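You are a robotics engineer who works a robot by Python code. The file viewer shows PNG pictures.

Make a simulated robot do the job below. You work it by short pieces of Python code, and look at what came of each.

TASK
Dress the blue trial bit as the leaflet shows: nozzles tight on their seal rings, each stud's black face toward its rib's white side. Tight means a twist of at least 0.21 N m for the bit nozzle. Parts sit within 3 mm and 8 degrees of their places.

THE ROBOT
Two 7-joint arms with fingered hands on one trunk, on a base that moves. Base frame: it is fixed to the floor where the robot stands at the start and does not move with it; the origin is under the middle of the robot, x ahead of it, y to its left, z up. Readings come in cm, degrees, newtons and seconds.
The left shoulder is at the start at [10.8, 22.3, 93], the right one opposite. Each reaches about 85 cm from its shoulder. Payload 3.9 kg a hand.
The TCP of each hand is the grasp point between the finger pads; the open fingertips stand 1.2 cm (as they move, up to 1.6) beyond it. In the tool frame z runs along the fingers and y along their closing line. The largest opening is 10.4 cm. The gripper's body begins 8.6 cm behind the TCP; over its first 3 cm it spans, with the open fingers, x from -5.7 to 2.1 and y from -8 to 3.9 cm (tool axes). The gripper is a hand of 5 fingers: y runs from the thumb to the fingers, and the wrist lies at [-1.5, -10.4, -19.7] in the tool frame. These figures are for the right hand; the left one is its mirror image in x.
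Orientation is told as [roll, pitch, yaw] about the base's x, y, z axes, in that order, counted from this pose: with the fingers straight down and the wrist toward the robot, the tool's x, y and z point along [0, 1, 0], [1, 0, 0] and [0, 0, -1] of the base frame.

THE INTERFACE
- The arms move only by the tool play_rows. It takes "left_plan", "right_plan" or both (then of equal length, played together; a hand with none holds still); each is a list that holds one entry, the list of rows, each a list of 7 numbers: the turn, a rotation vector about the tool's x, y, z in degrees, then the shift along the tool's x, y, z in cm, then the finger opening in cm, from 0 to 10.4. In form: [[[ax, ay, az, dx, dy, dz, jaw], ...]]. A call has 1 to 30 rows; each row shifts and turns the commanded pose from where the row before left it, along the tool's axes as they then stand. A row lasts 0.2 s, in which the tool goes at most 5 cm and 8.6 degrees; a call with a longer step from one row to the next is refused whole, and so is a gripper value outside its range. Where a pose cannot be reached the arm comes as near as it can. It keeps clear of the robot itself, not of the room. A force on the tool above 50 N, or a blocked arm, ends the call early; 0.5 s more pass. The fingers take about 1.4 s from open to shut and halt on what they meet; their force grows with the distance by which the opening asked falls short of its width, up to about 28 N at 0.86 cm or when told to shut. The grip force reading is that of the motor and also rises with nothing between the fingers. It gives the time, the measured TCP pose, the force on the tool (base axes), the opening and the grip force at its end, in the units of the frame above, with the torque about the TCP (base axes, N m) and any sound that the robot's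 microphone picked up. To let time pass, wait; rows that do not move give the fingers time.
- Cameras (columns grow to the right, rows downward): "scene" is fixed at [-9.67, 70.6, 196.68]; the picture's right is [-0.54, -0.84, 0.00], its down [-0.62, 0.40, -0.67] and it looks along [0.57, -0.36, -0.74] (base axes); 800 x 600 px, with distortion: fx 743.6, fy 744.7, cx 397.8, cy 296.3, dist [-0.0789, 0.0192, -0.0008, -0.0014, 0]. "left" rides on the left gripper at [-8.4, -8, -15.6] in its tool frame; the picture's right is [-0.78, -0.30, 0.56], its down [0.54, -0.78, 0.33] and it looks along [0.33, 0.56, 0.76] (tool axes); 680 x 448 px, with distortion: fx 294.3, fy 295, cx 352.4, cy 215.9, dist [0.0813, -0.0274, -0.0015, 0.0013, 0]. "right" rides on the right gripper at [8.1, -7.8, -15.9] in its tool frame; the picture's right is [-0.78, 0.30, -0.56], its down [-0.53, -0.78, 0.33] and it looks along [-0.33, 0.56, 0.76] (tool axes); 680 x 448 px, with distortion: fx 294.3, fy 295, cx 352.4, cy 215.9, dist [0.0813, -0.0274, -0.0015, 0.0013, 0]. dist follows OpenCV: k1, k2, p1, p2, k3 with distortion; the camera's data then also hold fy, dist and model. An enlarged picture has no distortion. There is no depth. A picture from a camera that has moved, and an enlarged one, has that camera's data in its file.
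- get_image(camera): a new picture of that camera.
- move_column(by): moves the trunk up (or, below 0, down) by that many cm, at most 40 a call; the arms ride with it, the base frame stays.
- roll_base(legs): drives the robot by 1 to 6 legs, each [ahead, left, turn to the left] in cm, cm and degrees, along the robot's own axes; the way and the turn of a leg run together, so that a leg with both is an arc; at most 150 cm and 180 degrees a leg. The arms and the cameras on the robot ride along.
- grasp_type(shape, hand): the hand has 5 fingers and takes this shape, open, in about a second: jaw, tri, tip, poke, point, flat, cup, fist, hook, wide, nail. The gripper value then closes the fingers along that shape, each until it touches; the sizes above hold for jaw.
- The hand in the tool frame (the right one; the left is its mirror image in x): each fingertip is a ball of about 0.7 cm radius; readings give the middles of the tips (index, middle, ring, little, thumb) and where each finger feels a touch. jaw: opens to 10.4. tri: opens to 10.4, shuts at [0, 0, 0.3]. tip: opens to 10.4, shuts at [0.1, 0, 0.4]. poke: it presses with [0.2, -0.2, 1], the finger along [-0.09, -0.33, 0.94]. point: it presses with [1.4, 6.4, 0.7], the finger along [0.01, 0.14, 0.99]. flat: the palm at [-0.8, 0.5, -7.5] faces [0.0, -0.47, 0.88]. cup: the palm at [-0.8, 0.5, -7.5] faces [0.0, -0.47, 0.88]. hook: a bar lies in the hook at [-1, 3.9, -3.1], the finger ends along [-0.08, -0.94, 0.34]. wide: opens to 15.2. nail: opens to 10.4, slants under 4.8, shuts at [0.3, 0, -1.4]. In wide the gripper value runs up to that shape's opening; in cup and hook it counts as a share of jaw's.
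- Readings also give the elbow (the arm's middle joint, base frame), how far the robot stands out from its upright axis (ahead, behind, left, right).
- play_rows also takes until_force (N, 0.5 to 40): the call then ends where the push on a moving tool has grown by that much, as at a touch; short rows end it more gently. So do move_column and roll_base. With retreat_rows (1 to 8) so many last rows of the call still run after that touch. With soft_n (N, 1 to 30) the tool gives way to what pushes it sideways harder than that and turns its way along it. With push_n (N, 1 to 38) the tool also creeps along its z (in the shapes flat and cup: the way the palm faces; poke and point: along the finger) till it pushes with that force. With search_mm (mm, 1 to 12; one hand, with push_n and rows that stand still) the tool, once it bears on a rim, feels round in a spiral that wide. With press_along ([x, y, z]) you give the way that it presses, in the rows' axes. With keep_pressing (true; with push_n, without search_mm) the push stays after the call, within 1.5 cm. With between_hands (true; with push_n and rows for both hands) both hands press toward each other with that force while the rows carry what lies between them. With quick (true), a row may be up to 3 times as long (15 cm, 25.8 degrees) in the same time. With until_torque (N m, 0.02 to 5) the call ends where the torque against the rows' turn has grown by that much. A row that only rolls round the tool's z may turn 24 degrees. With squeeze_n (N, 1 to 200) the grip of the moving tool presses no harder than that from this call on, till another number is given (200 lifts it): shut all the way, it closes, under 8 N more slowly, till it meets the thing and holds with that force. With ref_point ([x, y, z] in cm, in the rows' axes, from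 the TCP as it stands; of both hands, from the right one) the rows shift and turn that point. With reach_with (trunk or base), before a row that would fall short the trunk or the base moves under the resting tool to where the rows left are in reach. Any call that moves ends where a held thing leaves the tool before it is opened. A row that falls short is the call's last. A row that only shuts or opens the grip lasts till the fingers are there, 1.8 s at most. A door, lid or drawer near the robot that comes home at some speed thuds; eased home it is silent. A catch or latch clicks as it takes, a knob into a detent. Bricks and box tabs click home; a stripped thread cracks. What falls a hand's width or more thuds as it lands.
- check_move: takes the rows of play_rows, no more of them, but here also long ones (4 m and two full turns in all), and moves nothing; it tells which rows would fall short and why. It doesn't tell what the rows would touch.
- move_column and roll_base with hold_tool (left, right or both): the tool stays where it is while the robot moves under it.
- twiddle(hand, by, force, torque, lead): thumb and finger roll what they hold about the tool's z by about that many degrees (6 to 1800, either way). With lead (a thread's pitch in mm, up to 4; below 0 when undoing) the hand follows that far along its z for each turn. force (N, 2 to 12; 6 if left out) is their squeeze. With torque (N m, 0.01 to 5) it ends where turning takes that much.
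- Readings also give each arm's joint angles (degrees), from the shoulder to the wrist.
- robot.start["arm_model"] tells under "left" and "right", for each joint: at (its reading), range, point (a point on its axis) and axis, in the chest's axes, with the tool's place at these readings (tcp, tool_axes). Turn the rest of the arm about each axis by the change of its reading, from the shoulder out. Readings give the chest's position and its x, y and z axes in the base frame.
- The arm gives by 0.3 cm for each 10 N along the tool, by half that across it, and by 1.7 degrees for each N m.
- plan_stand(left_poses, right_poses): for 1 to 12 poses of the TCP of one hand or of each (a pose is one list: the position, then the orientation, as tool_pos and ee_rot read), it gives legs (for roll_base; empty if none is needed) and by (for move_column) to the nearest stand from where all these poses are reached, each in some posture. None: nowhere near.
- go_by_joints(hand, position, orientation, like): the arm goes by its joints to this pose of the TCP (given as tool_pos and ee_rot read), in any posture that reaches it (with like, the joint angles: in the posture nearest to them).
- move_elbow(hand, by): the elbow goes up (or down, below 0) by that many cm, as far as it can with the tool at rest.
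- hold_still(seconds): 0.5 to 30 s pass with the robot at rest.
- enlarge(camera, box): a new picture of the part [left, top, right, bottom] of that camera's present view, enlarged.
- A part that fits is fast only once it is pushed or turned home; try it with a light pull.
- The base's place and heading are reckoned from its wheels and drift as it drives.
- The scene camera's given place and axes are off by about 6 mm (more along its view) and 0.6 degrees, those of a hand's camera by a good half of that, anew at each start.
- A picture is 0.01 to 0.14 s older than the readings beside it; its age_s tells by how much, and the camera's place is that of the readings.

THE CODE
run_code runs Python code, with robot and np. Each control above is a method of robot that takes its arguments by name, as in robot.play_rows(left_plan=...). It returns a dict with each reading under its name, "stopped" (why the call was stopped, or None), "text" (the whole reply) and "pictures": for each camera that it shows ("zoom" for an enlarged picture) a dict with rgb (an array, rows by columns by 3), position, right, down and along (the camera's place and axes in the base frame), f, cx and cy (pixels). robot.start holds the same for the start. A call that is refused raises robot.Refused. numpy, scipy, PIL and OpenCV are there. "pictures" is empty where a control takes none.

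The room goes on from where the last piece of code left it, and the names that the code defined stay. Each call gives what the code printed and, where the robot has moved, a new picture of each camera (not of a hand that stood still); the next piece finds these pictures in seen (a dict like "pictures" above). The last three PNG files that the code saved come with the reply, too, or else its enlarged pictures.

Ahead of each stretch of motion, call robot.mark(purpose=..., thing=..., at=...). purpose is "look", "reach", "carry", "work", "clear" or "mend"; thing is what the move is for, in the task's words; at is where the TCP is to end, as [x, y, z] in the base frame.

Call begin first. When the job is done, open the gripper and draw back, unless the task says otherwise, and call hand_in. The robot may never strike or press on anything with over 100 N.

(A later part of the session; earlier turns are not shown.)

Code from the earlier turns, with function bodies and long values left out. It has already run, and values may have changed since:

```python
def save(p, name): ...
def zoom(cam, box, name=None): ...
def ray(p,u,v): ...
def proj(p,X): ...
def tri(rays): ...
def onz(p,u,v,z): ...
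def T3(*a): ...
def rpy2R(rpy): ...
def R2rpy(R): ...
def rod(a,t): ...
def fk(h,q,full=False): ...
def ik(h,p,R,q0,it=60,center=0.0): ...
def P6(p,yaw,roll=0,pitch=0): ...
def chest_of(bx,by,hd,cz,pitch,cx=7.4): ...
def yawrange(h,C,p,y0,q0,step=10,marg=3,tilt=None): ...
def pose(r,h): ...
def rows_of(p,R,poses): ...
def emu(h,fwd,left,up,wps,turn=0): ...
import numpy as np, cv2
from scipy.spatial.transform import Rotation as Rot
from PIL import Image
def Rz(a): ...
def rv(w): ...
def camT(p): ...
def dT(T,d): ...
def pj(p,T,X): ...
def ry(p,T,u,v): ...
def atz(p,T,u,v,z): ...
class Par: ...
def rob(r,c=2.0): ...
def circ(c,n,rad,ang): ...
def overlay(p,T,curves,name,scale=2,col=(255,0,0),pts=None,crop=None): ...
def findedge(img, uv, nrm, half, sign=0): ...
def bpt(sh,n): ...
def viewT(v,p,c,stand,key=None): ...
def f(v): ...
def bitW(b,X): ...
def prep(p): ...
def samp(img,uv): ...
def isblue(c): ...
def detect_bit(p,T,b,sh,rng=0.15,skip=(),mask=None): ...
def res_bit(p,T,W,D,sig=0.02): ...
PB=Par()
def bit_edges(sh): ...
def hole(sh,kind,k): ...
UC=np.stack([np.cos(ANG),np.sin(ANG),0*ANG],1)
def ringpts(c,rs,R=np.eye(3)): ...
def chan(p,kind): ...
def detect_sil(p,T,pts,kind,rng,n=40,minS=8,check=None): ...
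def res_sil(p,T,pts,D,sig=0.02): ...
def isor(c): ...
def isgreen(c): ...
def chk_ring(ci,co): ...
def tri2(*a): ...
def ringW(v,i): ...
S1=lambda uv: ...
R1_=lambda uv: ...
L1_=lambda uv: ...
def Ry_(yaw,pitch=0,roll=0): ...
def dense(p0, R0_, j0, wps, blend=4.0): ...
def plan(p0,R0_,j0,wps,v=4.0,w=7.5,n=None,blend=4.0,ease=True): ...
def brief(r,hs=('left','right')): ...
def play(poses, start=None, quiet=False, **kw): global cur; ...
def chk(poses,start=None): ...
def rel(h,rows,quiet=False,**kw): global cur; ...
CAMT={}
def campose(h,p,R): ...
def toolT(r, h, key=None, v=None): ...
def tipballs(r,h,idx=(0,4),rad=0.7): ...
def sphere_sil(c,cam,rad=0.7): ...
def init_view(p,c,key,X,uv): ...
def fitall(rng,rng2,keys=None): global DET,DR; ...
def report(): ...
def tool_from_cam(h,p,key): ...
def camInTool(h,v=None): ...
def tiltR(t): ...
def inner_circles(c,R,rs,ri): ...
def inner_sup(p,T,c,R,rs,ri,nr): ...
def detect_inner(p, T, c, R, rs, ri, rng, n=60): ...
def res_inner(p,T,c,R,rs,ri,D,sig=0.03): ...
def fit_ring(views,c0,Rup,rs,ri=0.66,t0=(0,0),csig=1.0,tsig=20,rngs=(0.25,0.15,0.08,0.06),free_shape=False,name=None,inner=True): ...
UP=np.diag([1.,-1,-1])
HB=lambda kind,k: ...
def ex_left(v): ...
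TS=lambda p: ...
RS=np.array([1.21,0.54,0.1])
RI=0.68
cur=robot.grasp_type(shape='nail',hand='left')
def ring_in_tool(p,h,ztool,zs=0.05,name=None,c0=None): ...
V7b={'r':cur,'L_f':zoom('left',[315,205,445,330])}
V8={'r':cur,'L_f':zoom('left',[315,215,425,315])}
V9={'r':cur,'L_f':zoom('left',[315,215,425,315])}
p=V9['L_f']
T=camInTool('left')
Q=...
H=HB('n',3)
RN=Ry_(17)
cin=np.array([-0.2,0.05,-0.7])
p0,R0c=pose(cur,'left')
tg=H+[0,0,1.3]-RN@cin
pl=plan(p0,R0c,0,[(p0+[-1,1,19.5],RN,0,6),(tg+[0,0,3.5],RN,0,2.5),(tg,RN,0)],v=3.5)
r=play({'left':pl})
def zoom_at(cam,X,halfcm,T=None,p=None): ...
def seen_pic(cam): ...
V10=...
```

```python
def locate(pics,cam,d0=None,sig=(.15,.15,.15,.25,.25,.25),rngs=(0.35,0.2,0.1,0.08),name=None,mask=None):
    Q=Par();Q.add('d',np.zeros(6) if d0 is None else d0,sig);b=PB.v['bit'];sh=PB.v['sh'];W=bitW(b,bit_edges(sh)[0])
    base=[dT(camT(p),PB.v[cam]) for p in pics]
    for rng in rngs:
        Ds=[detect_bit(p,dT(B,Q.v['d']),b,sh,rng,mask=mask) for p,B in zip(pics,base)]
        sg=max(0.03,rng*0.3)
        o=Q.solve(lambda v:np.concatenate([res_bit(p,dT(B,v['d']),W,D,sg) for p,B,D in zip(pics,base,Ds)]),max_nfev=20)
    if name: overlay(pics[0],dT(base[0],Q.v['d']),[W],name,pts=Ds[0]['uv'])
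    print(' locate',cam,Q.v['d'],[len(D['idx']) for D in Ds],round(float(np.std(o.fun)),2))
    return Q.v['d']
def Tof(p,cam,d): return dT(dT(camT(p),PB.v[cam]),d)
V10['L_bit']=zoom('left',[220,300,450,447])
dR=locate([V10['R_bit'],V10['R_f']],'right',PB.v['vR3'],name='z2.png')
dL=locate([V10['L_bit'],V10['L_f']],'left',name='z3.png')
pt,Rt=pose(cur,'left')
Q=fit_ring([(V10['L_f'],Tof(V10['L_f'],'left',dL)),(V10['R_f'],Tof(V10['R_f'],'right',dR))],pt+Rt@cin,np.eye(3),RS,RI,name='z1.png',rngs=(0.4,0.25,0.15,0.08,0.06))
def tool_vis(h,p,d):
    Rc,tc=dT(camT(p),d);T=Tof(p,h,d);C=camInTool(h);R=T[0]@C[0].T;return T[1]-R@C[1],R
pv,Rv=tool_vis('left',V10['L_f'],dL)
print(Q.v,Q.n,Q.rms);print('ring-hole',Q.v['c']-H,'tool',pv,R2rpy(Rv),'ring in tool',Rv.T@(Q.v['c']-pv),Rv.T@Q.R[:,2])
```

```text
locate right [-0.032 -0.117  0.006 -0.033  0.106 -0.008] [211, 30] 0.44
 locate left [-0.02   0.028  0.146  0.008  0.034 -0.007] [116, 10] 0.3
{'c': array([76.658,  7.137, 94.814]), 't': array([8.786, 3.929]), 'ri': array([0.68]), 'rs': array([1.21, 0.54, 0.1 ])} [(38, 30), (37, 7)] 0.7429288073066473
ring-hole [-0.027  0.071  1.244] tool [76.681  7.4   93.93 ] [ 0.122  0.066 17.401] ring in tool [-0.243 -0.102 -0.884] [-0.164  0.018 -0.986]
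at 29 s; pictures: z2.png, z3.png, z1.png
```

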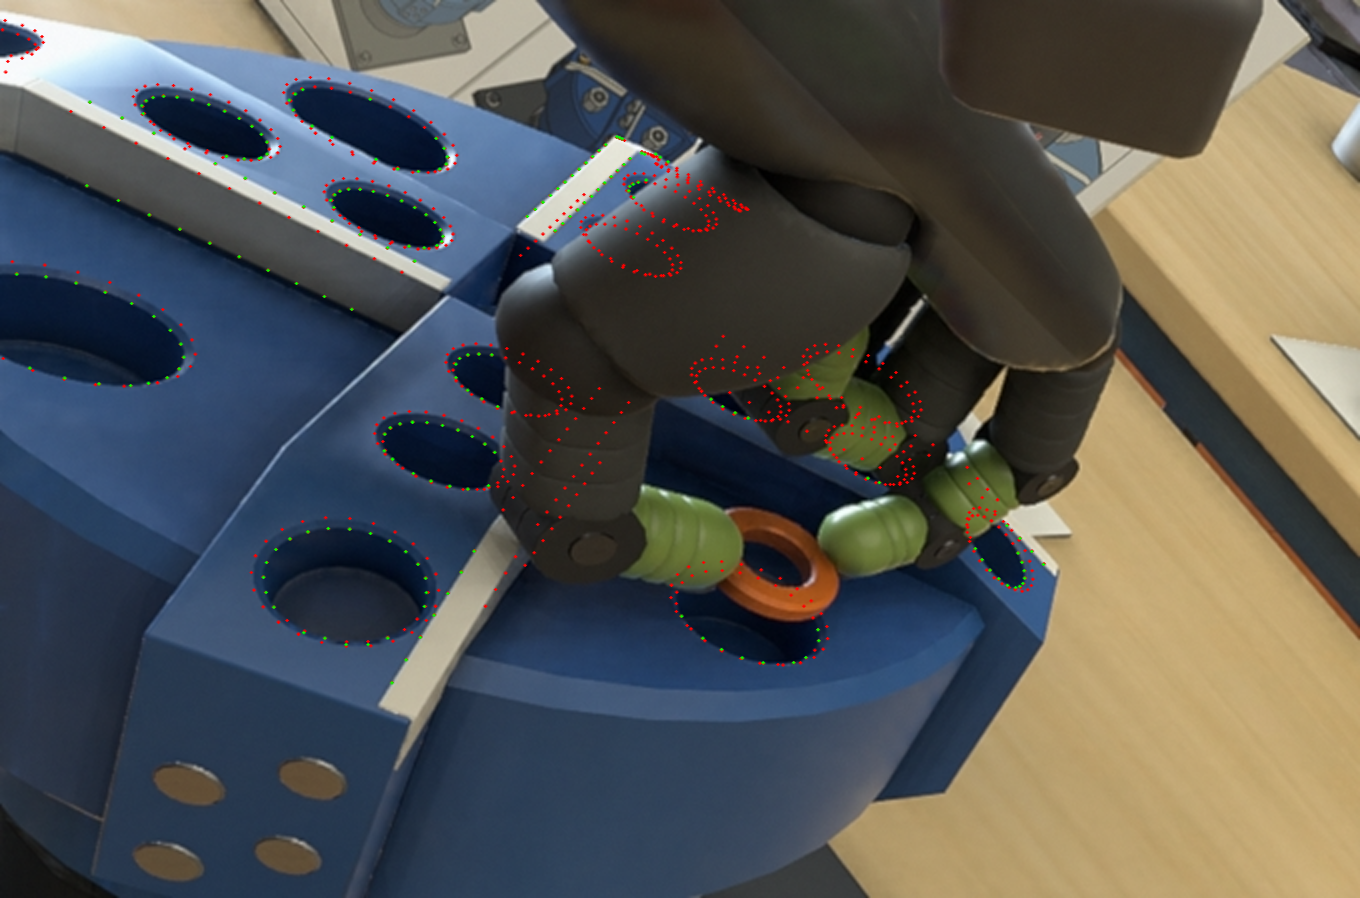

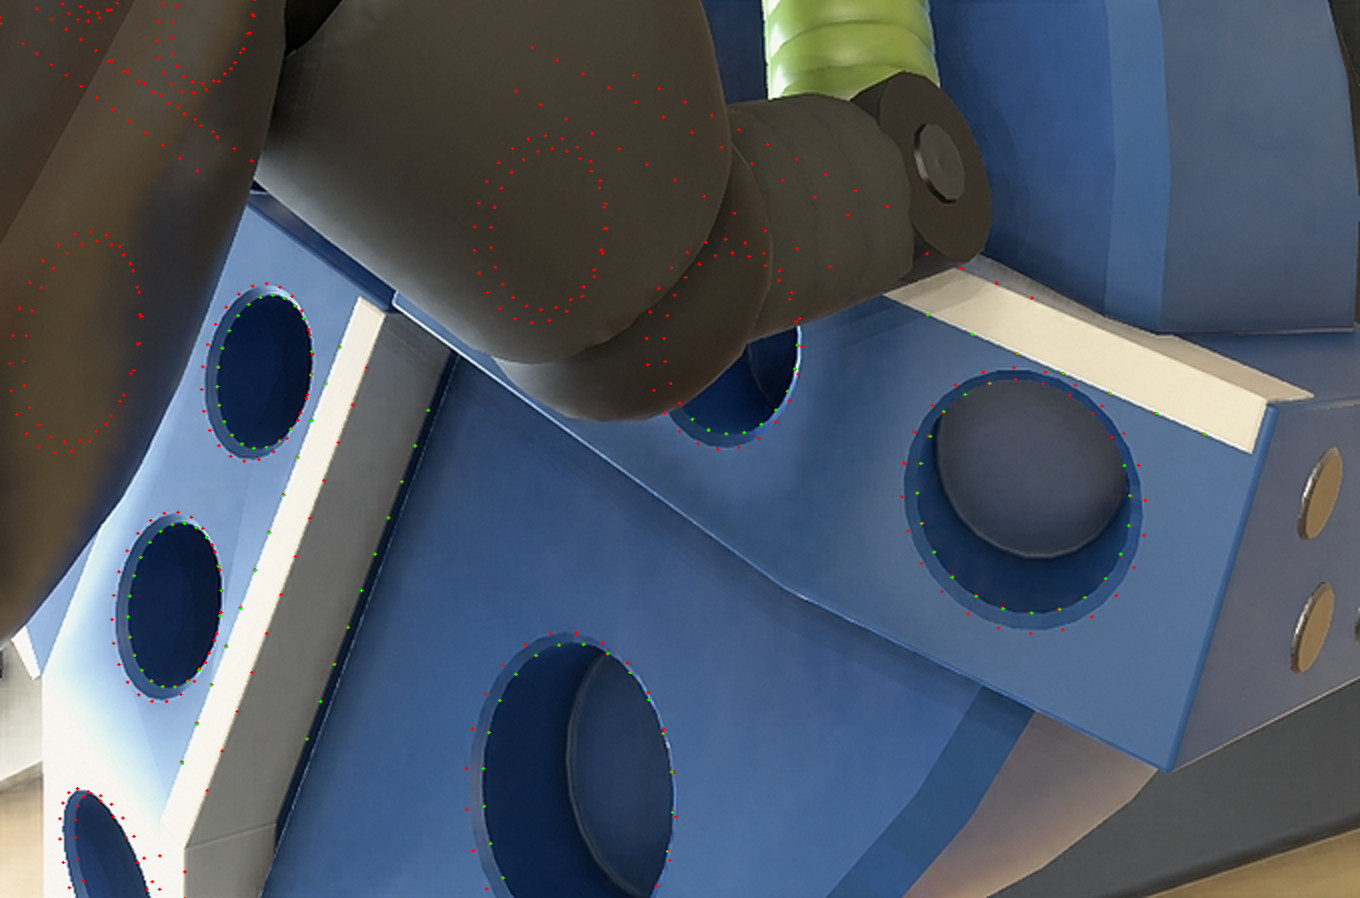

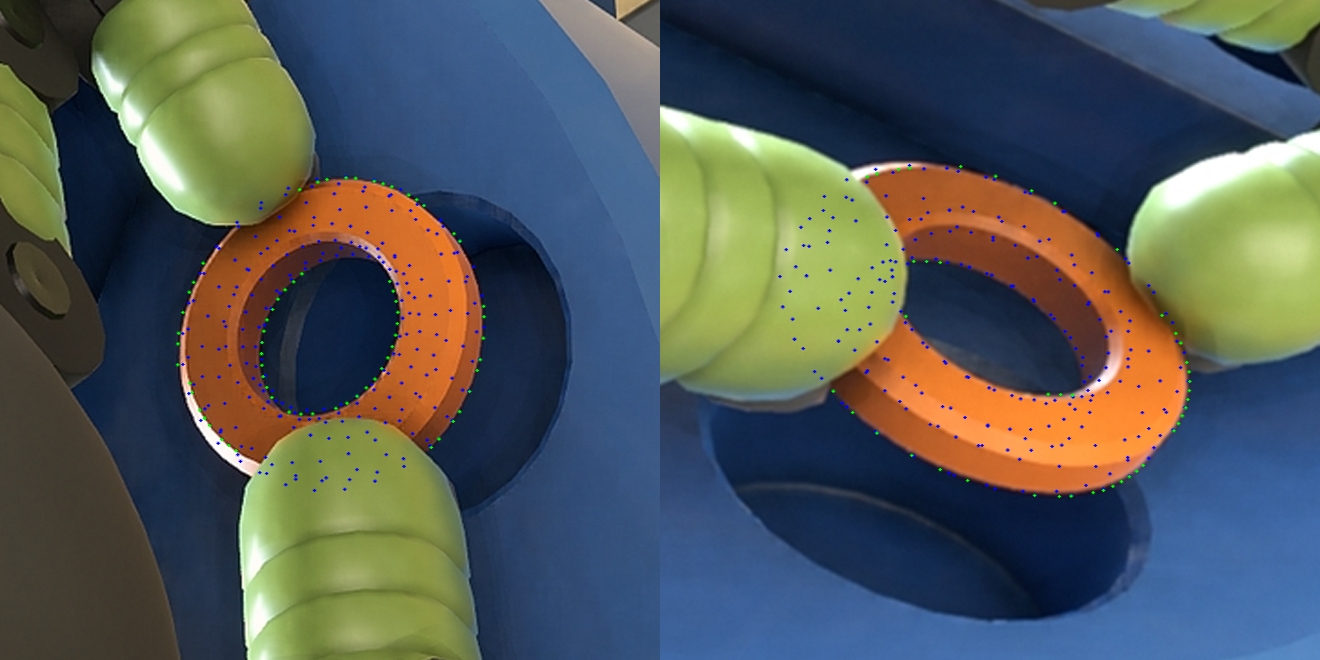

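```python
TRb=Tof(V10['R_bit'],'right',dR);TLb=Tof(V10['L_bit'],'left',dL);TRf=Tof(V10['R_f'],'right',dR);TLf=Tof(V10['L_f'],'left',dL)
def inbit(X): return (np.array(X)-PB.v['bit'][:3])@Rz(PB.v['bit'][3])
X,e=tri([ry(V10['R_bit'],TRb,296,275),ry(V10['L_bit'],TLb,469,81)]);print('thumb knuckle cap',Rv.T@(X-pv),inbit(X),e)
X,e=tri([ry(V10['R_f'],TRf,391,42),ry(V10['L_f'],TLf,135,190)]);print('middle finger cap',Rv.T@(X-pv),inbit(X),e)
X,e=tri([ry(V10['R_f'],TRf,565,197),ry(V10['L_f'],TLf,236,3)]);print('index last joint cap',Rv.T@(X-pv),inbit(X),e)
for nm,uv in (('thumb nail corner',(263,248)),('index nail corner',(424,233)),('index second joint',None)):
    if uv:
        o,d=ry(V10['R_f'],TRf,*uv);o=Rv.T@(o-pv);d=Rv.T@d;print(nm,o+d*(-0.6-o[0])/d[0])
o,d=ry(V10['R_bit'],TRb,521,243);o=Rv.T@(o-pv);d=Rv.T@d;X=o+d*(-1.1-o[0])/d[0];print('index 2nd joint',X,inbit(pv+Rv@X))
print('joint radius px->cm',52/V10['R_bit']['f']/2*np.linalg.norm(pv-TRb[1])*0.75)
# depth of the seat from the bottom edge seen by the left camera
o,d=ry(V10['L_bit'],TLb,284,370);Hc=HB('n',2)
f=lambda z:np.linalg.norm((o+d*(z-o[2])/d[2]-Hc)[:2])-PB.v['sh'][14]
from scipy.optimize import brentq
print('seat depth',Hc[2]-brentq(f,Hc[2]-3,Hc[2]-0.8))
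```

```text
thumb knuckle cap [-0.74  -4.029 -2.046] [ 2.625 -8.194  1.012] [np.float64(0.007914114717164534), np.float64(0.007914114717167776)]
middle finger cap [ 0.189 -0.196 -4.   ] [ 4.661 -4.815  2.963] [np.float64(0.003508193181579857), np.float64(0.0035081931815807254)]
index last joint cap [-1.119  2.812 -2.039] [ 7.701 -3.592  0.995] [np.float64(0.06809637681509005), np.float64(0.06809637681510172)]
thumb nail corner [-0.6   -1.37  -0.703]
index nail corner [-0.6    1.209 -0.787]
index 2nd joint [-1.1    4.436 -3.806] [ 8.833 -2.424  2.761]
joint radius px->cm 0.9228206058568735
seat depth 1.5361079855943416
at 29 s; pictures: none, as the robot has not moved
```

```python
def move_part(h,pv,Rv,c,dpos,dR=np.eye(3),jaw=0,v=1.0,w=5,**kw):
    # shift the held part's point c by dpos and turn it by dR (world axes), starting from the seen tool pose
    ci=Rv.T@(c-pv);R2=dR@Rv;rvw=Rot.from_matrix(dR).as_rotvec(degrees=True)
    n=int(max(1,np.ceil(np.linalg.norm(dpos)/v),np.ceil(np.linalg.norm(rvw)/w)));ps=[]
    for i in range(1,n+1):
        s=i/n;R=rv(rvw*s)@Rv;ps.append((c+np.array(dpos)*s-R@ci,R,jaw))
    c_=chk({h:ps},start={h:(pv,Rv)})
    if not c_.startswith('every'): print(c_);return None
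    return play({h:ps},start={h:(pv,Rv)},**kw)
def look_ring(H,cin,name='z1.png',dR0=None):
    global dR,dL,VV
    VV={'r':cur,'L_f':zoom('left',[310,215,430,315]),'R_f':zoom_at('right',H+[0,0,0.5],3),'R_bit':zoom('right',[0,35,245,235])}
    pL=seen_pic('left');W=bitW(PB.v['bit'],bit_edges(PB.v['sh'])[0]);uv=proj(pL,W);VV['L_bits']=[]
    for b in ([215,290,450,447],[300,60,540,220],[390,190,640,360],[420,300,650,447]):
        if ((uv[:,0]>b[0])&(uv[:,0]<b[2])&(uv[:,1]>b[1])&(uv[:,1]<b[3])).sum()>40: VV['L_bits'].append(zoom('left',b))
    dR=locate([VV['R_bit'],VV['R_f']],'right',dR);dL=locate(VV['L_bits']+[VV['L_f']],'left')
    pv,Rv=tool_vis('left',VV['L_f'],dL)
    Q=fit_ring([(VV['L_f'],Tof(VV['L_f'],'left',dL)),(VV['R_f'],Tof(VV['R_f'],'right',dR))],pv+Rv@cin,np.eye(3),RS,RI,name=name,rngs=(0.3,0.2,0.12,0.08,0.06))
    print(' fit',Q.n,round(Q.rms,2),'ring-hole',Q.v['c']-H,'tilt',Q.v['t'],'tool',pv,R2rpy(Rv),'ring in tool',Rv.T@(Q.v['c']-pv),Rv.T@Q.R[:,2])
    return Q,pv,Rv
cin=Rv.T@(Q.v['c']-pv)
r=move_part('left',pv,Rv,Q.v['c'],H+[0,-0.02,0.55]-Q.v['c'],Rz(12),w=4)
Q,pv,Rv=look_ring(H,cin);save(VV['R_bit'],'z2.png')
```

```text
t=29.6 stopped=None
 left pos [76.71, 7.2, 93.51] rot [0.1, 0.2, 29.3] F [0.1, -1.3, -0.3] T [-0.01, 0.01, -0.03] open 1.84 grip 4.9 q [86.7, 3.4, -86.5, 85.7, 46.7, -95.0, 92.3]
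  >> left_touch: [[0.17, 1.12, -0.9], -, -, -, [-0.14, -1.32, -0.76]]
  >> left joints allow a turn about the tool's z of: [150.0, -70.0]
 locate right [-0.038 -0.111  0.002 -0.009  0.111 -0.01 ] [220, 27] 0.36
 locate left [-0.099  0.026  0.051  0.035  0.018  0.071] [63, 22, 8] 0.42
 fit [(35, 34), (37, 14)] 0.72 ring-hole [ 0.02  -0.052  0.804] tilt [7.807 6.964] tool [76.668  7.283 93.51 ] [ 0.161  0.229 29.093] ring in tool [-0.25  -0.102 -0.864] [-0.174  0.036 -0.984]
at 30 s; pictures: scene, left, z1.png, z2.png
```

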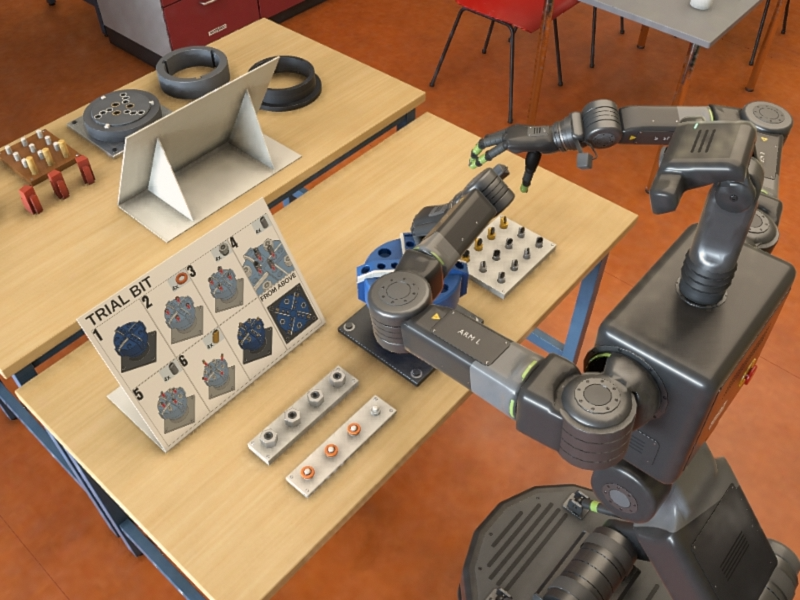

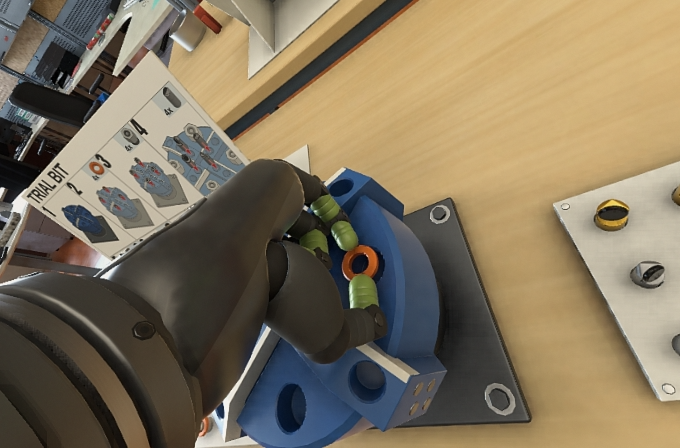

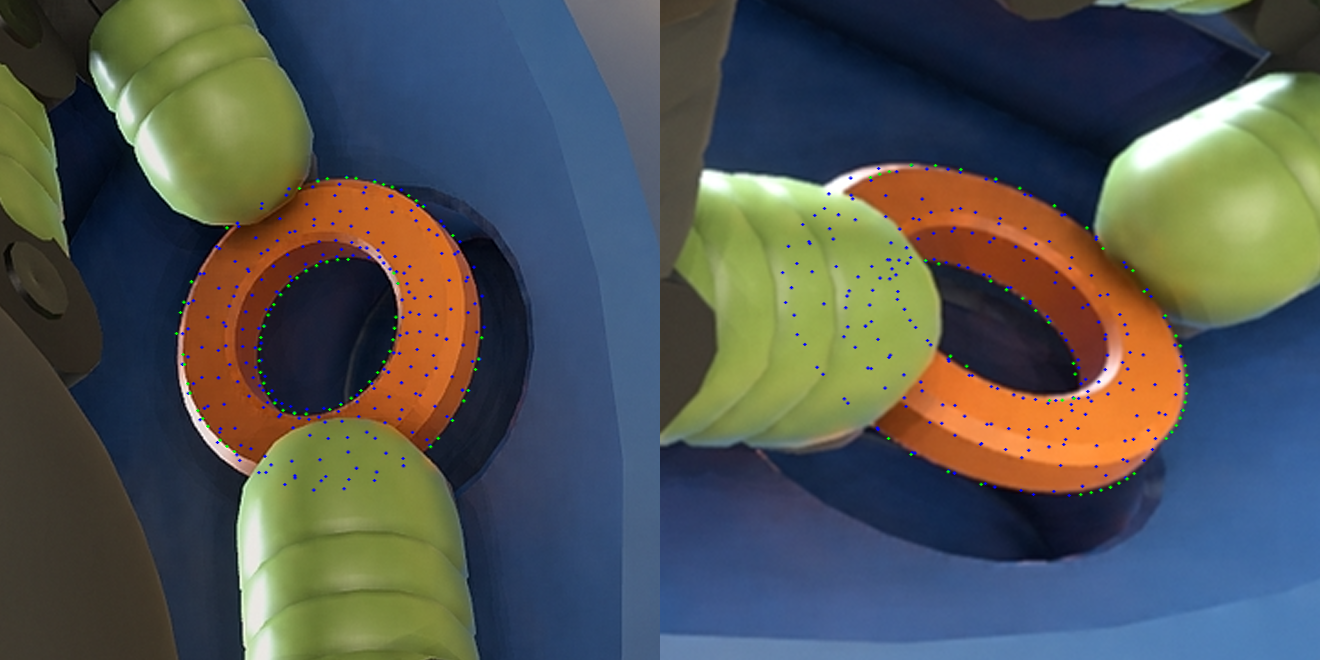

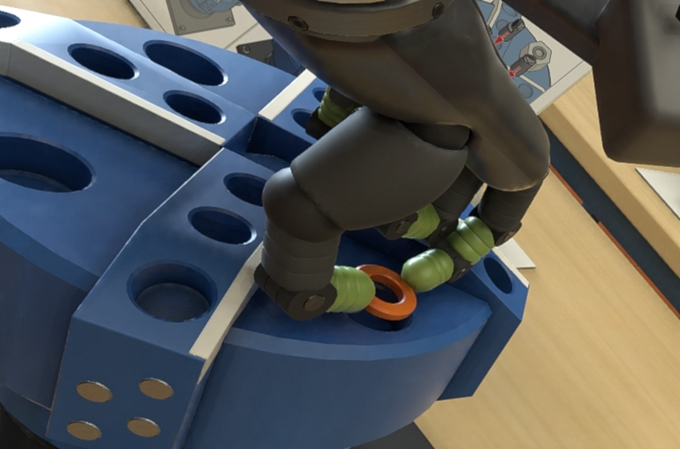

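```python
r=move_part('left',pv,Rv,Q.v['c'],H+[0,-0.02,0.3]-Q.v['c'],v=0.25)
Q,pv,Rv=look_ring(H,cin);save(VV['R_bit'],'z2.png')
```

```text
t=30.6 stopped=None
 left pos [76.68, 7.05, 93.03] rot [0.2, -0.1, 29.0] F [-2.2, -2.0, 2.4] T [0.07, -0.12, -0.03] open 1.85 grip 4.9 q [86.9, 3.4, -87.7, 85.7, 46.7, -94.1, 92.9]
  >> left_touch: [[0.21, 1.06, -0.92], -, -, -, [-0.22, -1.21, -0.86]]
  >> left joints allow a turn about the tool's z of: [150.0, -70.0]
 locate right [-0.037 -0.115 -0.012 -0.016  0.132 -0.008] [196, 16] 0.35
 locate left [-0.111  0.032  0.077 -0.058  0.056 -0.003] [54, 20, 0] 0.24
 fit [(41, 35), (39, 13)] 0.68 ring-hole [-0.017 -0.222  0.401] tilt [6.752 6.644] tool [76.616  7.163 93.081] [ 0.259 -0.06  28.986] ring in tool [-0.3   -0.108 -0.892] [-0.154  0.045 -0.987]
at 31 s; pictures: scene, left, z1.png, z2.png
```

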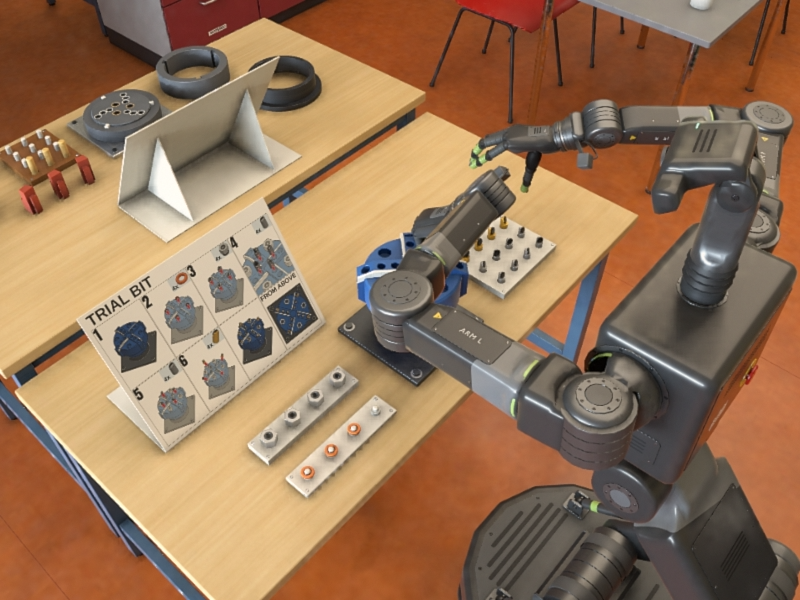

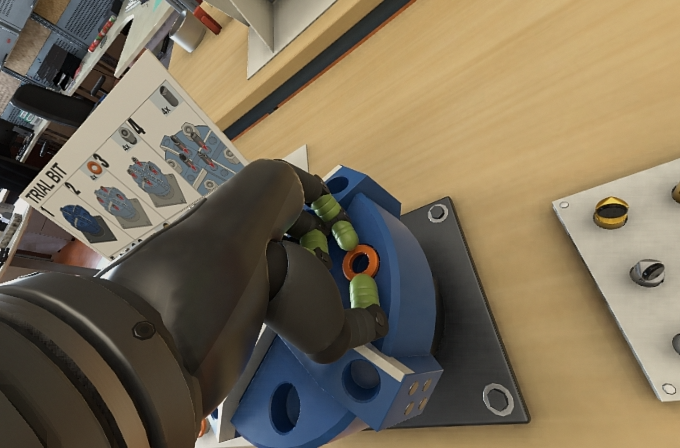

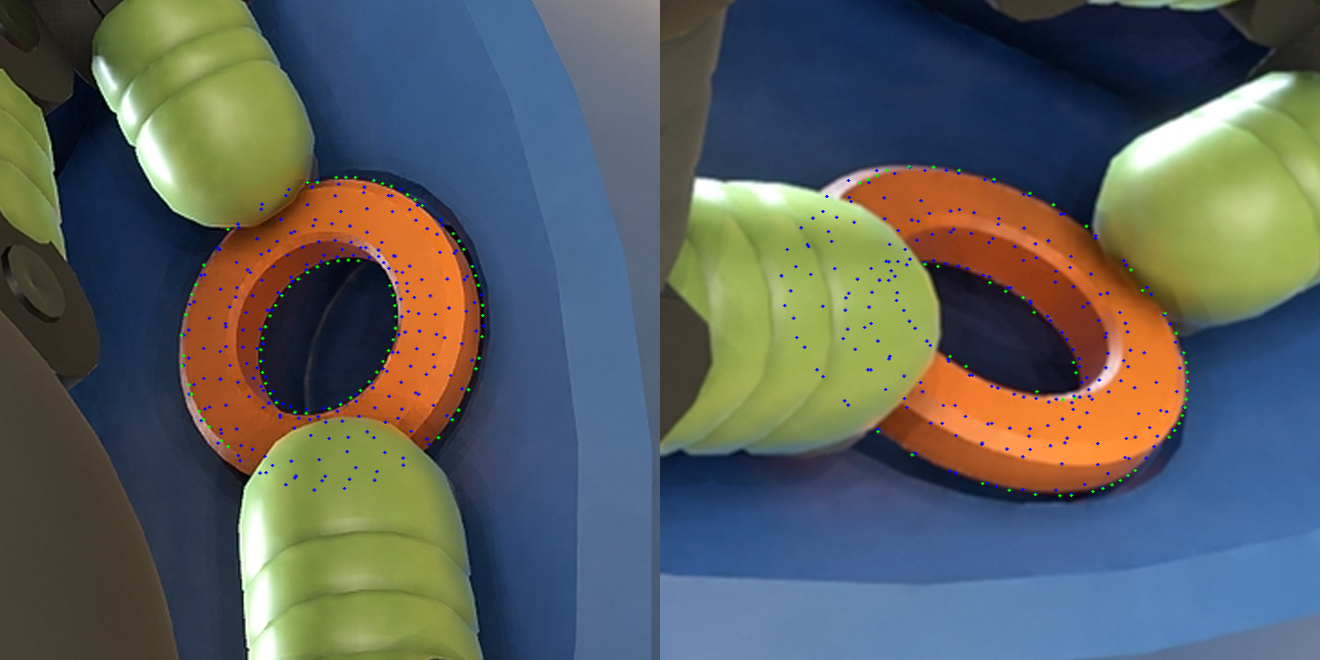

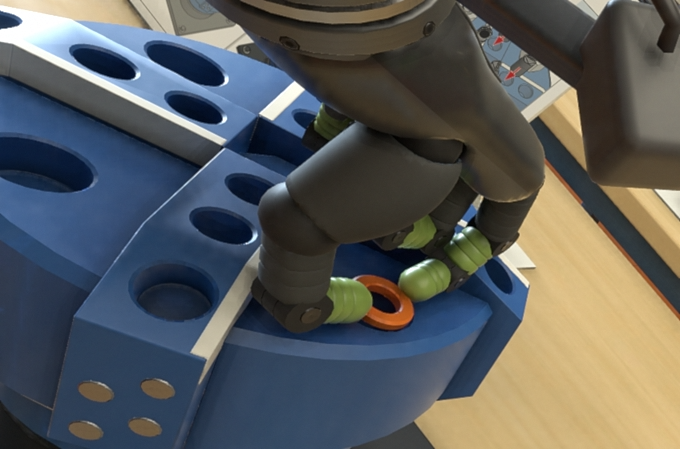

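```python
r=move_part('left',pv,Rv,Q.v['c'],[0,0.05,0.22],Rz(-3),v=0.25)
Q,pv,Rv=look_ring(H,cin);save(VV['R_bit'],'z2.png')
```

```text
t=31.2 stopped=None
 left pos [76.52, 7.32, 93.14] rot [0.5, -0.4, 26.5] F [-2.3, -0.6, 0.2] T [0.05, -0.03, -0.06] open 1.85 grip 5.1 q [86.9, 4.3, -87.8, 86.8, 46.6, -92.7, 90.9]
  >> left_touch: [[0.11, 1.11, -1.02], -, -, -, [-0.22, -1.35, -0.89]]
  >> left joints allow a turn about the tool's z of: [150.0, -70.0]
 locate right [-0.041 -0.098 -0.    -0.002  0.132  0.004] [192, 21] 0.38
 locate left [-0.148 -0.029 -0.037 -0.056  0.037 -0.003] [57, 19, 6] 0.37
 fit [(28, 36), (34, 13)] 0.78 ring-hole [-0.03  -0.124  0.425] tilt [6.545 6.893] tool [76.625  7.283 93.077] [ 0.414 -0.319 26.399] ring in tool [-0.312 -0.12  -0.921] [-0.148  0.062 -0.987]
at 31 s; pictures: scene, z1.png, z2.png
```

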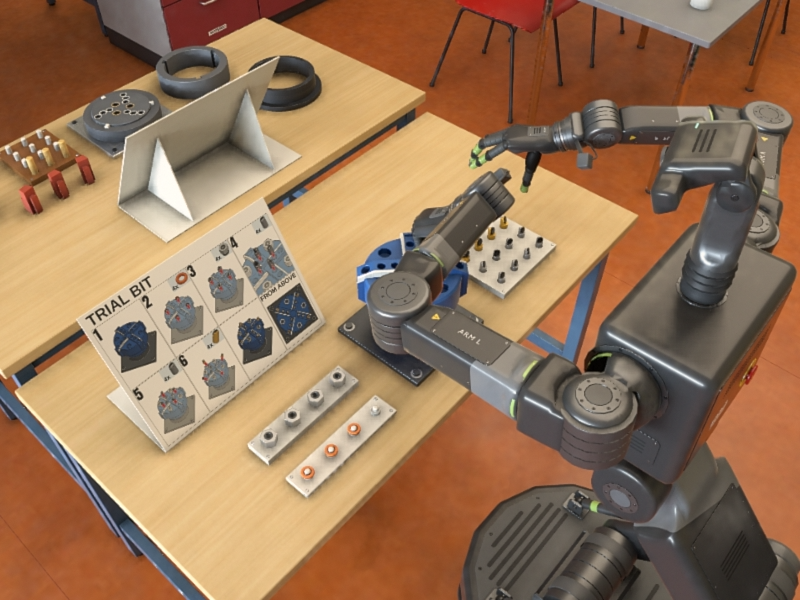

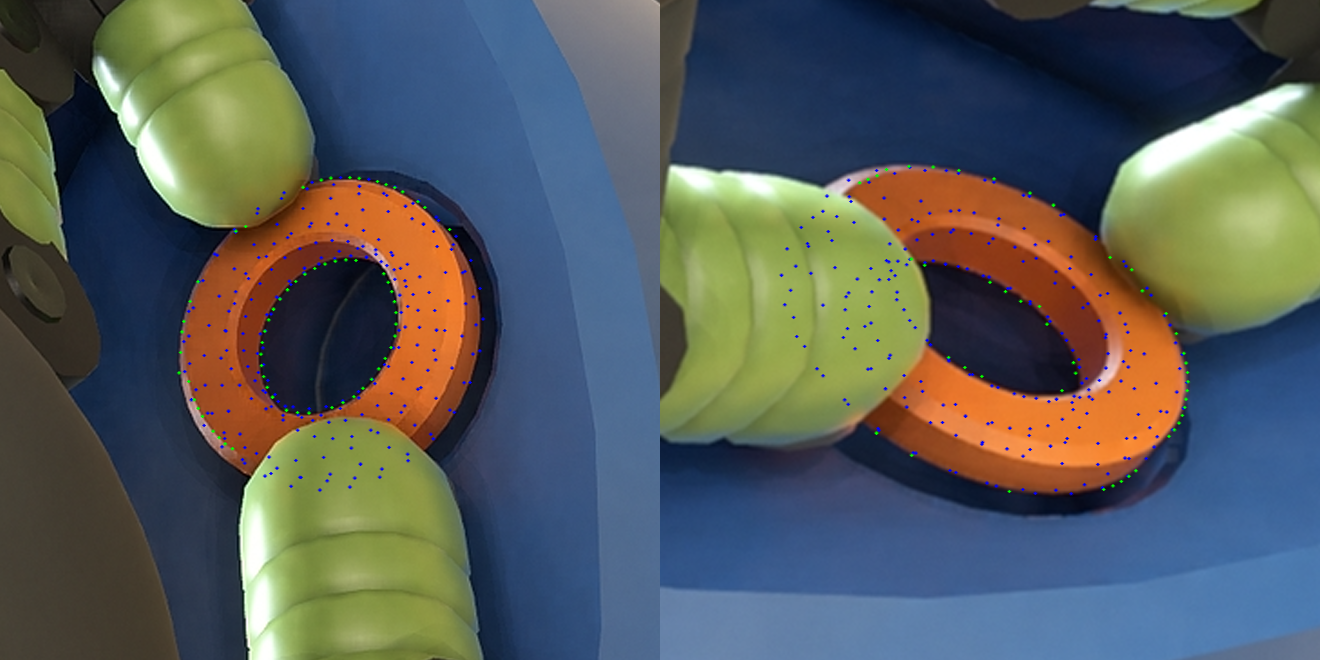

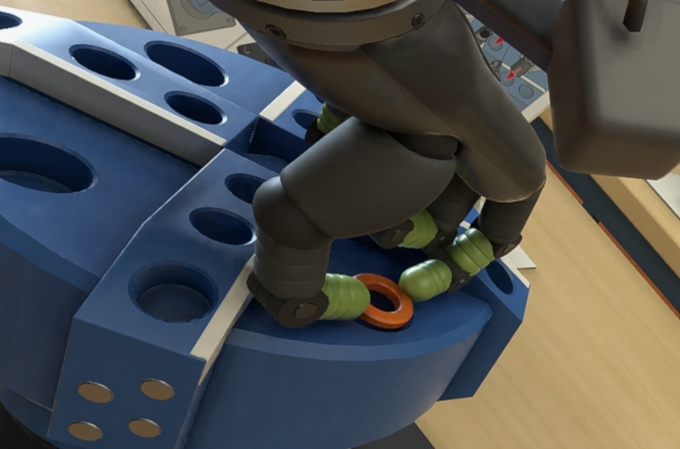

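```python
print(cur['right_force'])
r=move_part('left',pv,Rv,Q.v['c'],[0,0.03,0.2],v=0.25)
Q,pv,Rv=look_ring(H,cin)
```

```text
[-0.5, 1.1, -0.1]
t=31.5 stopped=None
 left pos [76.84, 7.27, 93.43] rot [0.3, -0.1, 26.4] F [-0.1, -1.7, -0.1] T [0.05, 0.0, -0.06] open 1.85 grip 5.0 q [87.1, 4.3, -87.6, 86.6, 46.8, -92.8, 90.7]
  >> left_touch: [[0.09, 1.07, -0.93], -, -, -, [-0.05, -1.24, -0.85]]
  >> left joints allow a turn about the tool's z of: [150.0, -70.0]
 locate right [-0.037 -0.106  0.003  0.001  0.111 -0.007] [206, 21] 0.37
 locate left [-0.117  0.057  0.058 -0.082 -0.028  0.013] [65, 19, 6] 0.35
 fit [(29, 36), (34, 15)] 0.75 ring-hole [ 0.045 -0.111  0.621] tilt [6.473 7.256] tool [76.703  7.309 93.244] [ 0.344 -0.222 26.464] ring in tool [-0.322 -0.13  -0.949] [-0.151  0.067 -0.986]
at 32 s; pictures: scene, z1.png
```

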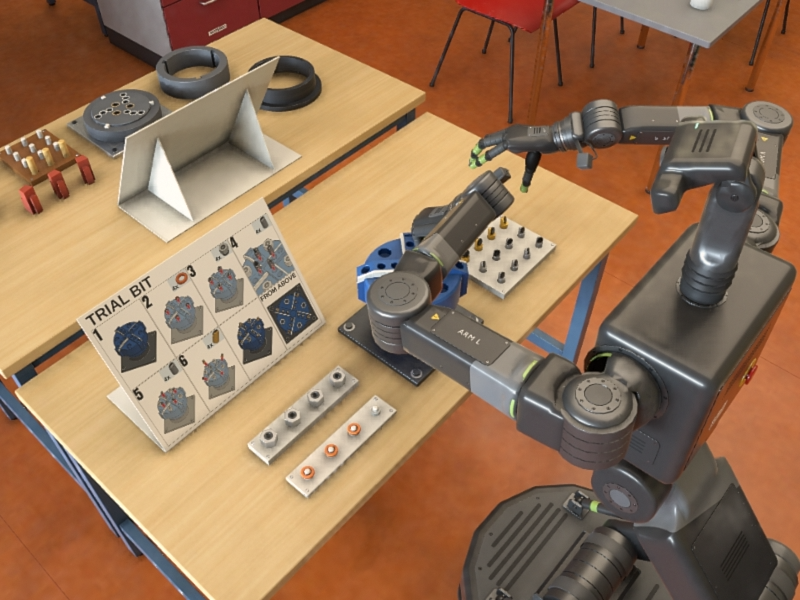

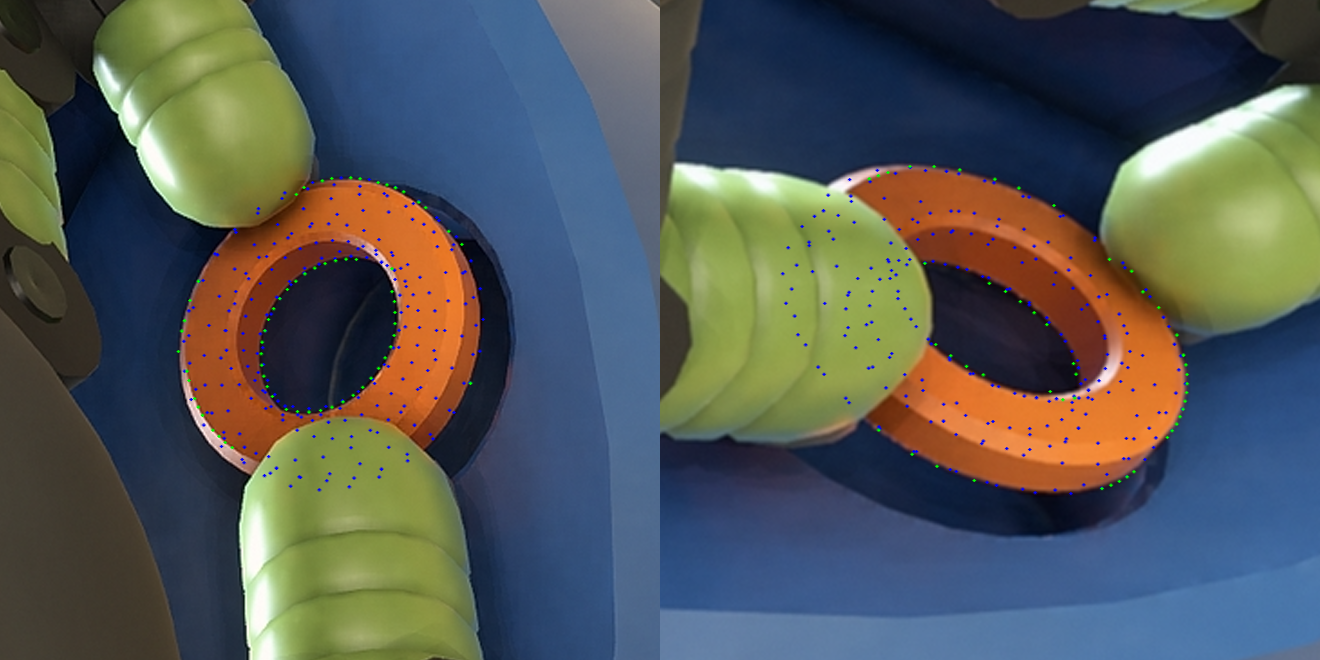

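```python
d=Rv.T@np.array([-0.03,0.06,0])
r=rel('left',[[0,0,0,d[0],d[1],d[2],0],[0,0,0,0,0,0,1.9],[0,0,0,0,0,0,2.25],[0,0,0,0,0,0,2.6],[0,0,0,0,0,0,2.95]])
pa=zoom('left',[310,215,430,315],'z1.png');pb=zoom_at('right',H+[0,0,0.5],3);save(pb,'z2.png')
```

```text
t=33.5 stopped=None
 left pos [76.45, 7.18, 93.33] rot [0.3, -0.3, 26.2] F [-4.5, -5.0, 2.4] T [0.13, -0.18, -0.09] open 2.94 grip 0.1 q [87.1, 4.5, -87.6, 87.1, 46.7, -92.8, 90.7]
  >> left_mean force: [-2.39, -3.36, 0.97]
  >> left_touch: [[0.19, 4.12, -1.55], -, -, -, -]
  >> right_mean force: [0.1, 0.05, 0.01]
  >> left joints allow a turn about the tool's z of: [150.0, -70.0]
at 34 s; pictures: scene, left, z1.png, z2.png
```

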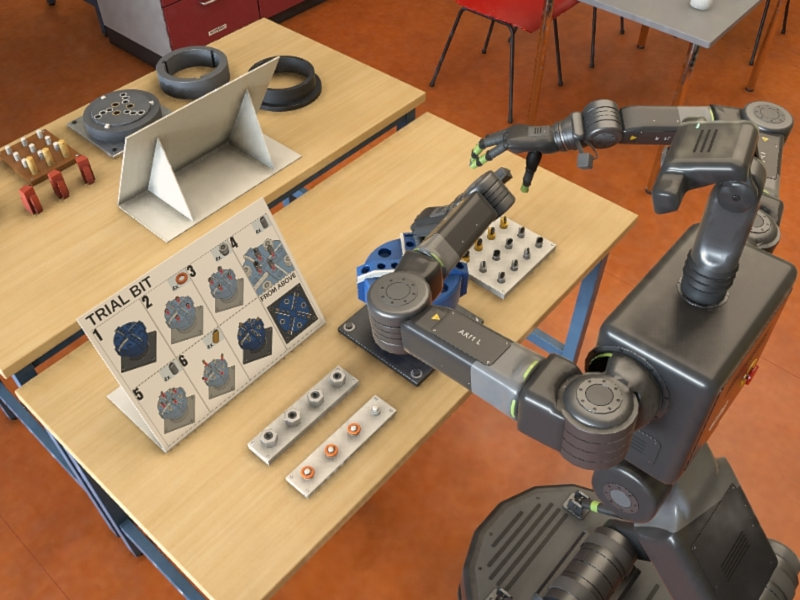

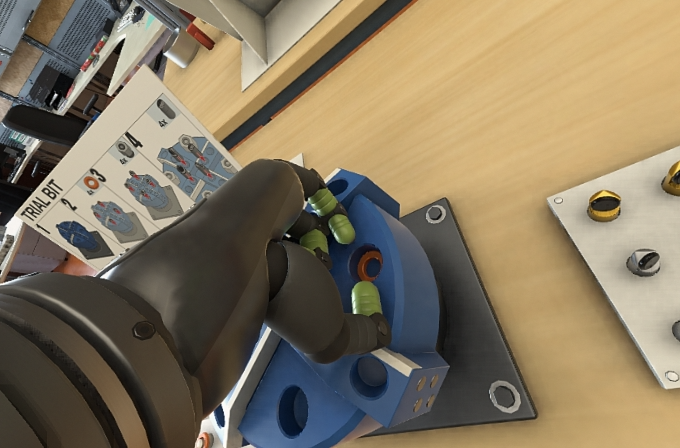

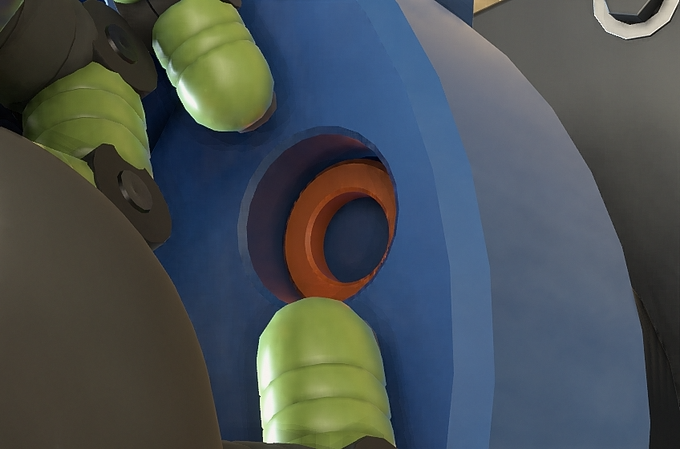

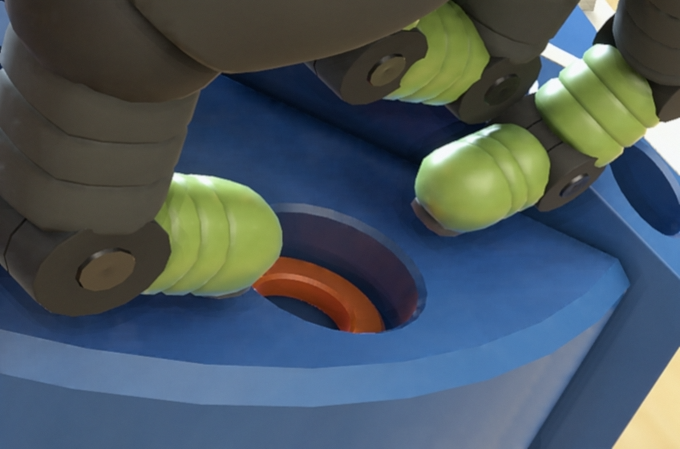

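```python
def check_seated(H,name='z1.png'):
    global dR
    pa=zoom('left',[310,215,430,315]);pb=zoom_at('right',H+[0,0,-0.3],3);Rb=zoom('right',[0,35,245,235]);pL=seen_pic('left');W=bitW(PB.v['bit'],bit_edges(PB.v['sh'])[0]);uv=proj(pL,W);Ls=[]
    for b in ([215,290,450,447],[300,60,540,220],[390,190,640,360],[420,300,650,447]):
        if ((uv[:,0]>b[0])&(uv[:,0]<b[2])&(uv[:,1]>b[1])&(uv[:,1]<b[3])).sum()>40: Ls.append(zoom('left',b))
    dR=locate([Rb,pb],'right',dR);dL=locate(Ls+[pa],'left');ims=[]
    for p,T in ((pa,Tof(pa,'left',dL)),(pb,Tof(pb,'right',dR))):
        c=H+[0,0,-1.53+0.27];ims.append(overlay(p,T,[(UC*1.11+c+[0,0,.27])[::3],(UC*0.78+c+[0,0,.27])[::3]],None,scale=1,col=(0,255,255)))
    Image.fromarray(np.hstack(ims)).save(name)
check_seated(H)
def ringpos(i): return np.r_[PB.v['rxy'][2*i:2*i+2],PB.v['rz']]
GN=np.array([-0.24,-0.06,-0.78]);RP=Ry_(10)
rg=ringpos(1);robot.mark(purpose='clear',thing='first seal ring',at=[float(x) for x in H+[0,0,4]])
p0,R0c=pose(cur,'left');p0=p0+[0.15,0.15,-0.05]
tg=rg-RP@GN
pl=plan(p0,R0c,2.95,[(p0+[0,-0.2,5],R0c,2.95,3),(np.array([61,33,98.5]),RP,3.5,8),(tg+[0,0,6],RP,3.5),(tg+[0,0,1.6],RP,3.5)],v=4.2)
print(len(pl),chk({'left':pl}))
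robot.mark(purpose='reach',thing='second seal ring',at=[float(x) for x in tg])
r=play({'left':pl},start={'left':(p0,R0c)});print(pl[-1][0])
def see_tray_ring(i,name=None):
    p=zoom('left',[315,215,425,315]);pt,Rt=pose(cur,'left');Rc,tc=camT(p);R2=Rc@CAMT['left'][0].T;p2=tc-R2@CAMT['left'][1];c0=(Rt.T@(ringpos(i)-pt)+R2.T@(ringpos(i)-p2))/2
    Q=fit_ring([(p,camInTool('left'))],c0,UP,RS,RI,csig=[1,1,0.02],tsig=0.3,name=name,inner=False)
    Q2=fit_ring([(p,camInTool('left'))],Q.v['c'],UP,RS,RI,csig=[1,1,1],tsig=0.3,inner=False,rngs=(0.08,0.06))
    print(' ring in tool: expected',c0,'seen',Q.v['c'],'free depth',Q2.v['c'],Q.n,round(Q.rms,2));return Q.v['c']
c=see_tray_ring(1,'z2.png')
```

```text
locate right [-0.094 -0.187 -0.041  0.037  0.029  0.056] [193, 21] 0.38
 locate left [-0.066 -0.111  0.004 -0.16   0.038 -0.065] [66, 20, 12] 0.38
15 every row is in reach
t=37.6 stopped=None
 left pos [58.08, 37.31, 78.86] rot [-0.4, 0.3, 10.3] F [-0.7, 0.2, 0.2] T [0.0, -0.02, -0.02] open 3.49 grip 0.2 q [62.2, 69.0, -88.8, 119.5, 31.3, -50.8, 65.5]
  >> left joints allow a turn about the tool's z of: [30.0, -120.0]
[58.122 37.318 78.889]
 ring in tool: expected [-0.2   -0.015  0.74 ] seen [-0.277  0.006  0.741] free depth [-0.274  0.011  0.75 ] [(56, 19)] 0.68
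at 38 s; pictures: scene, left, z1.png, z2.png
```

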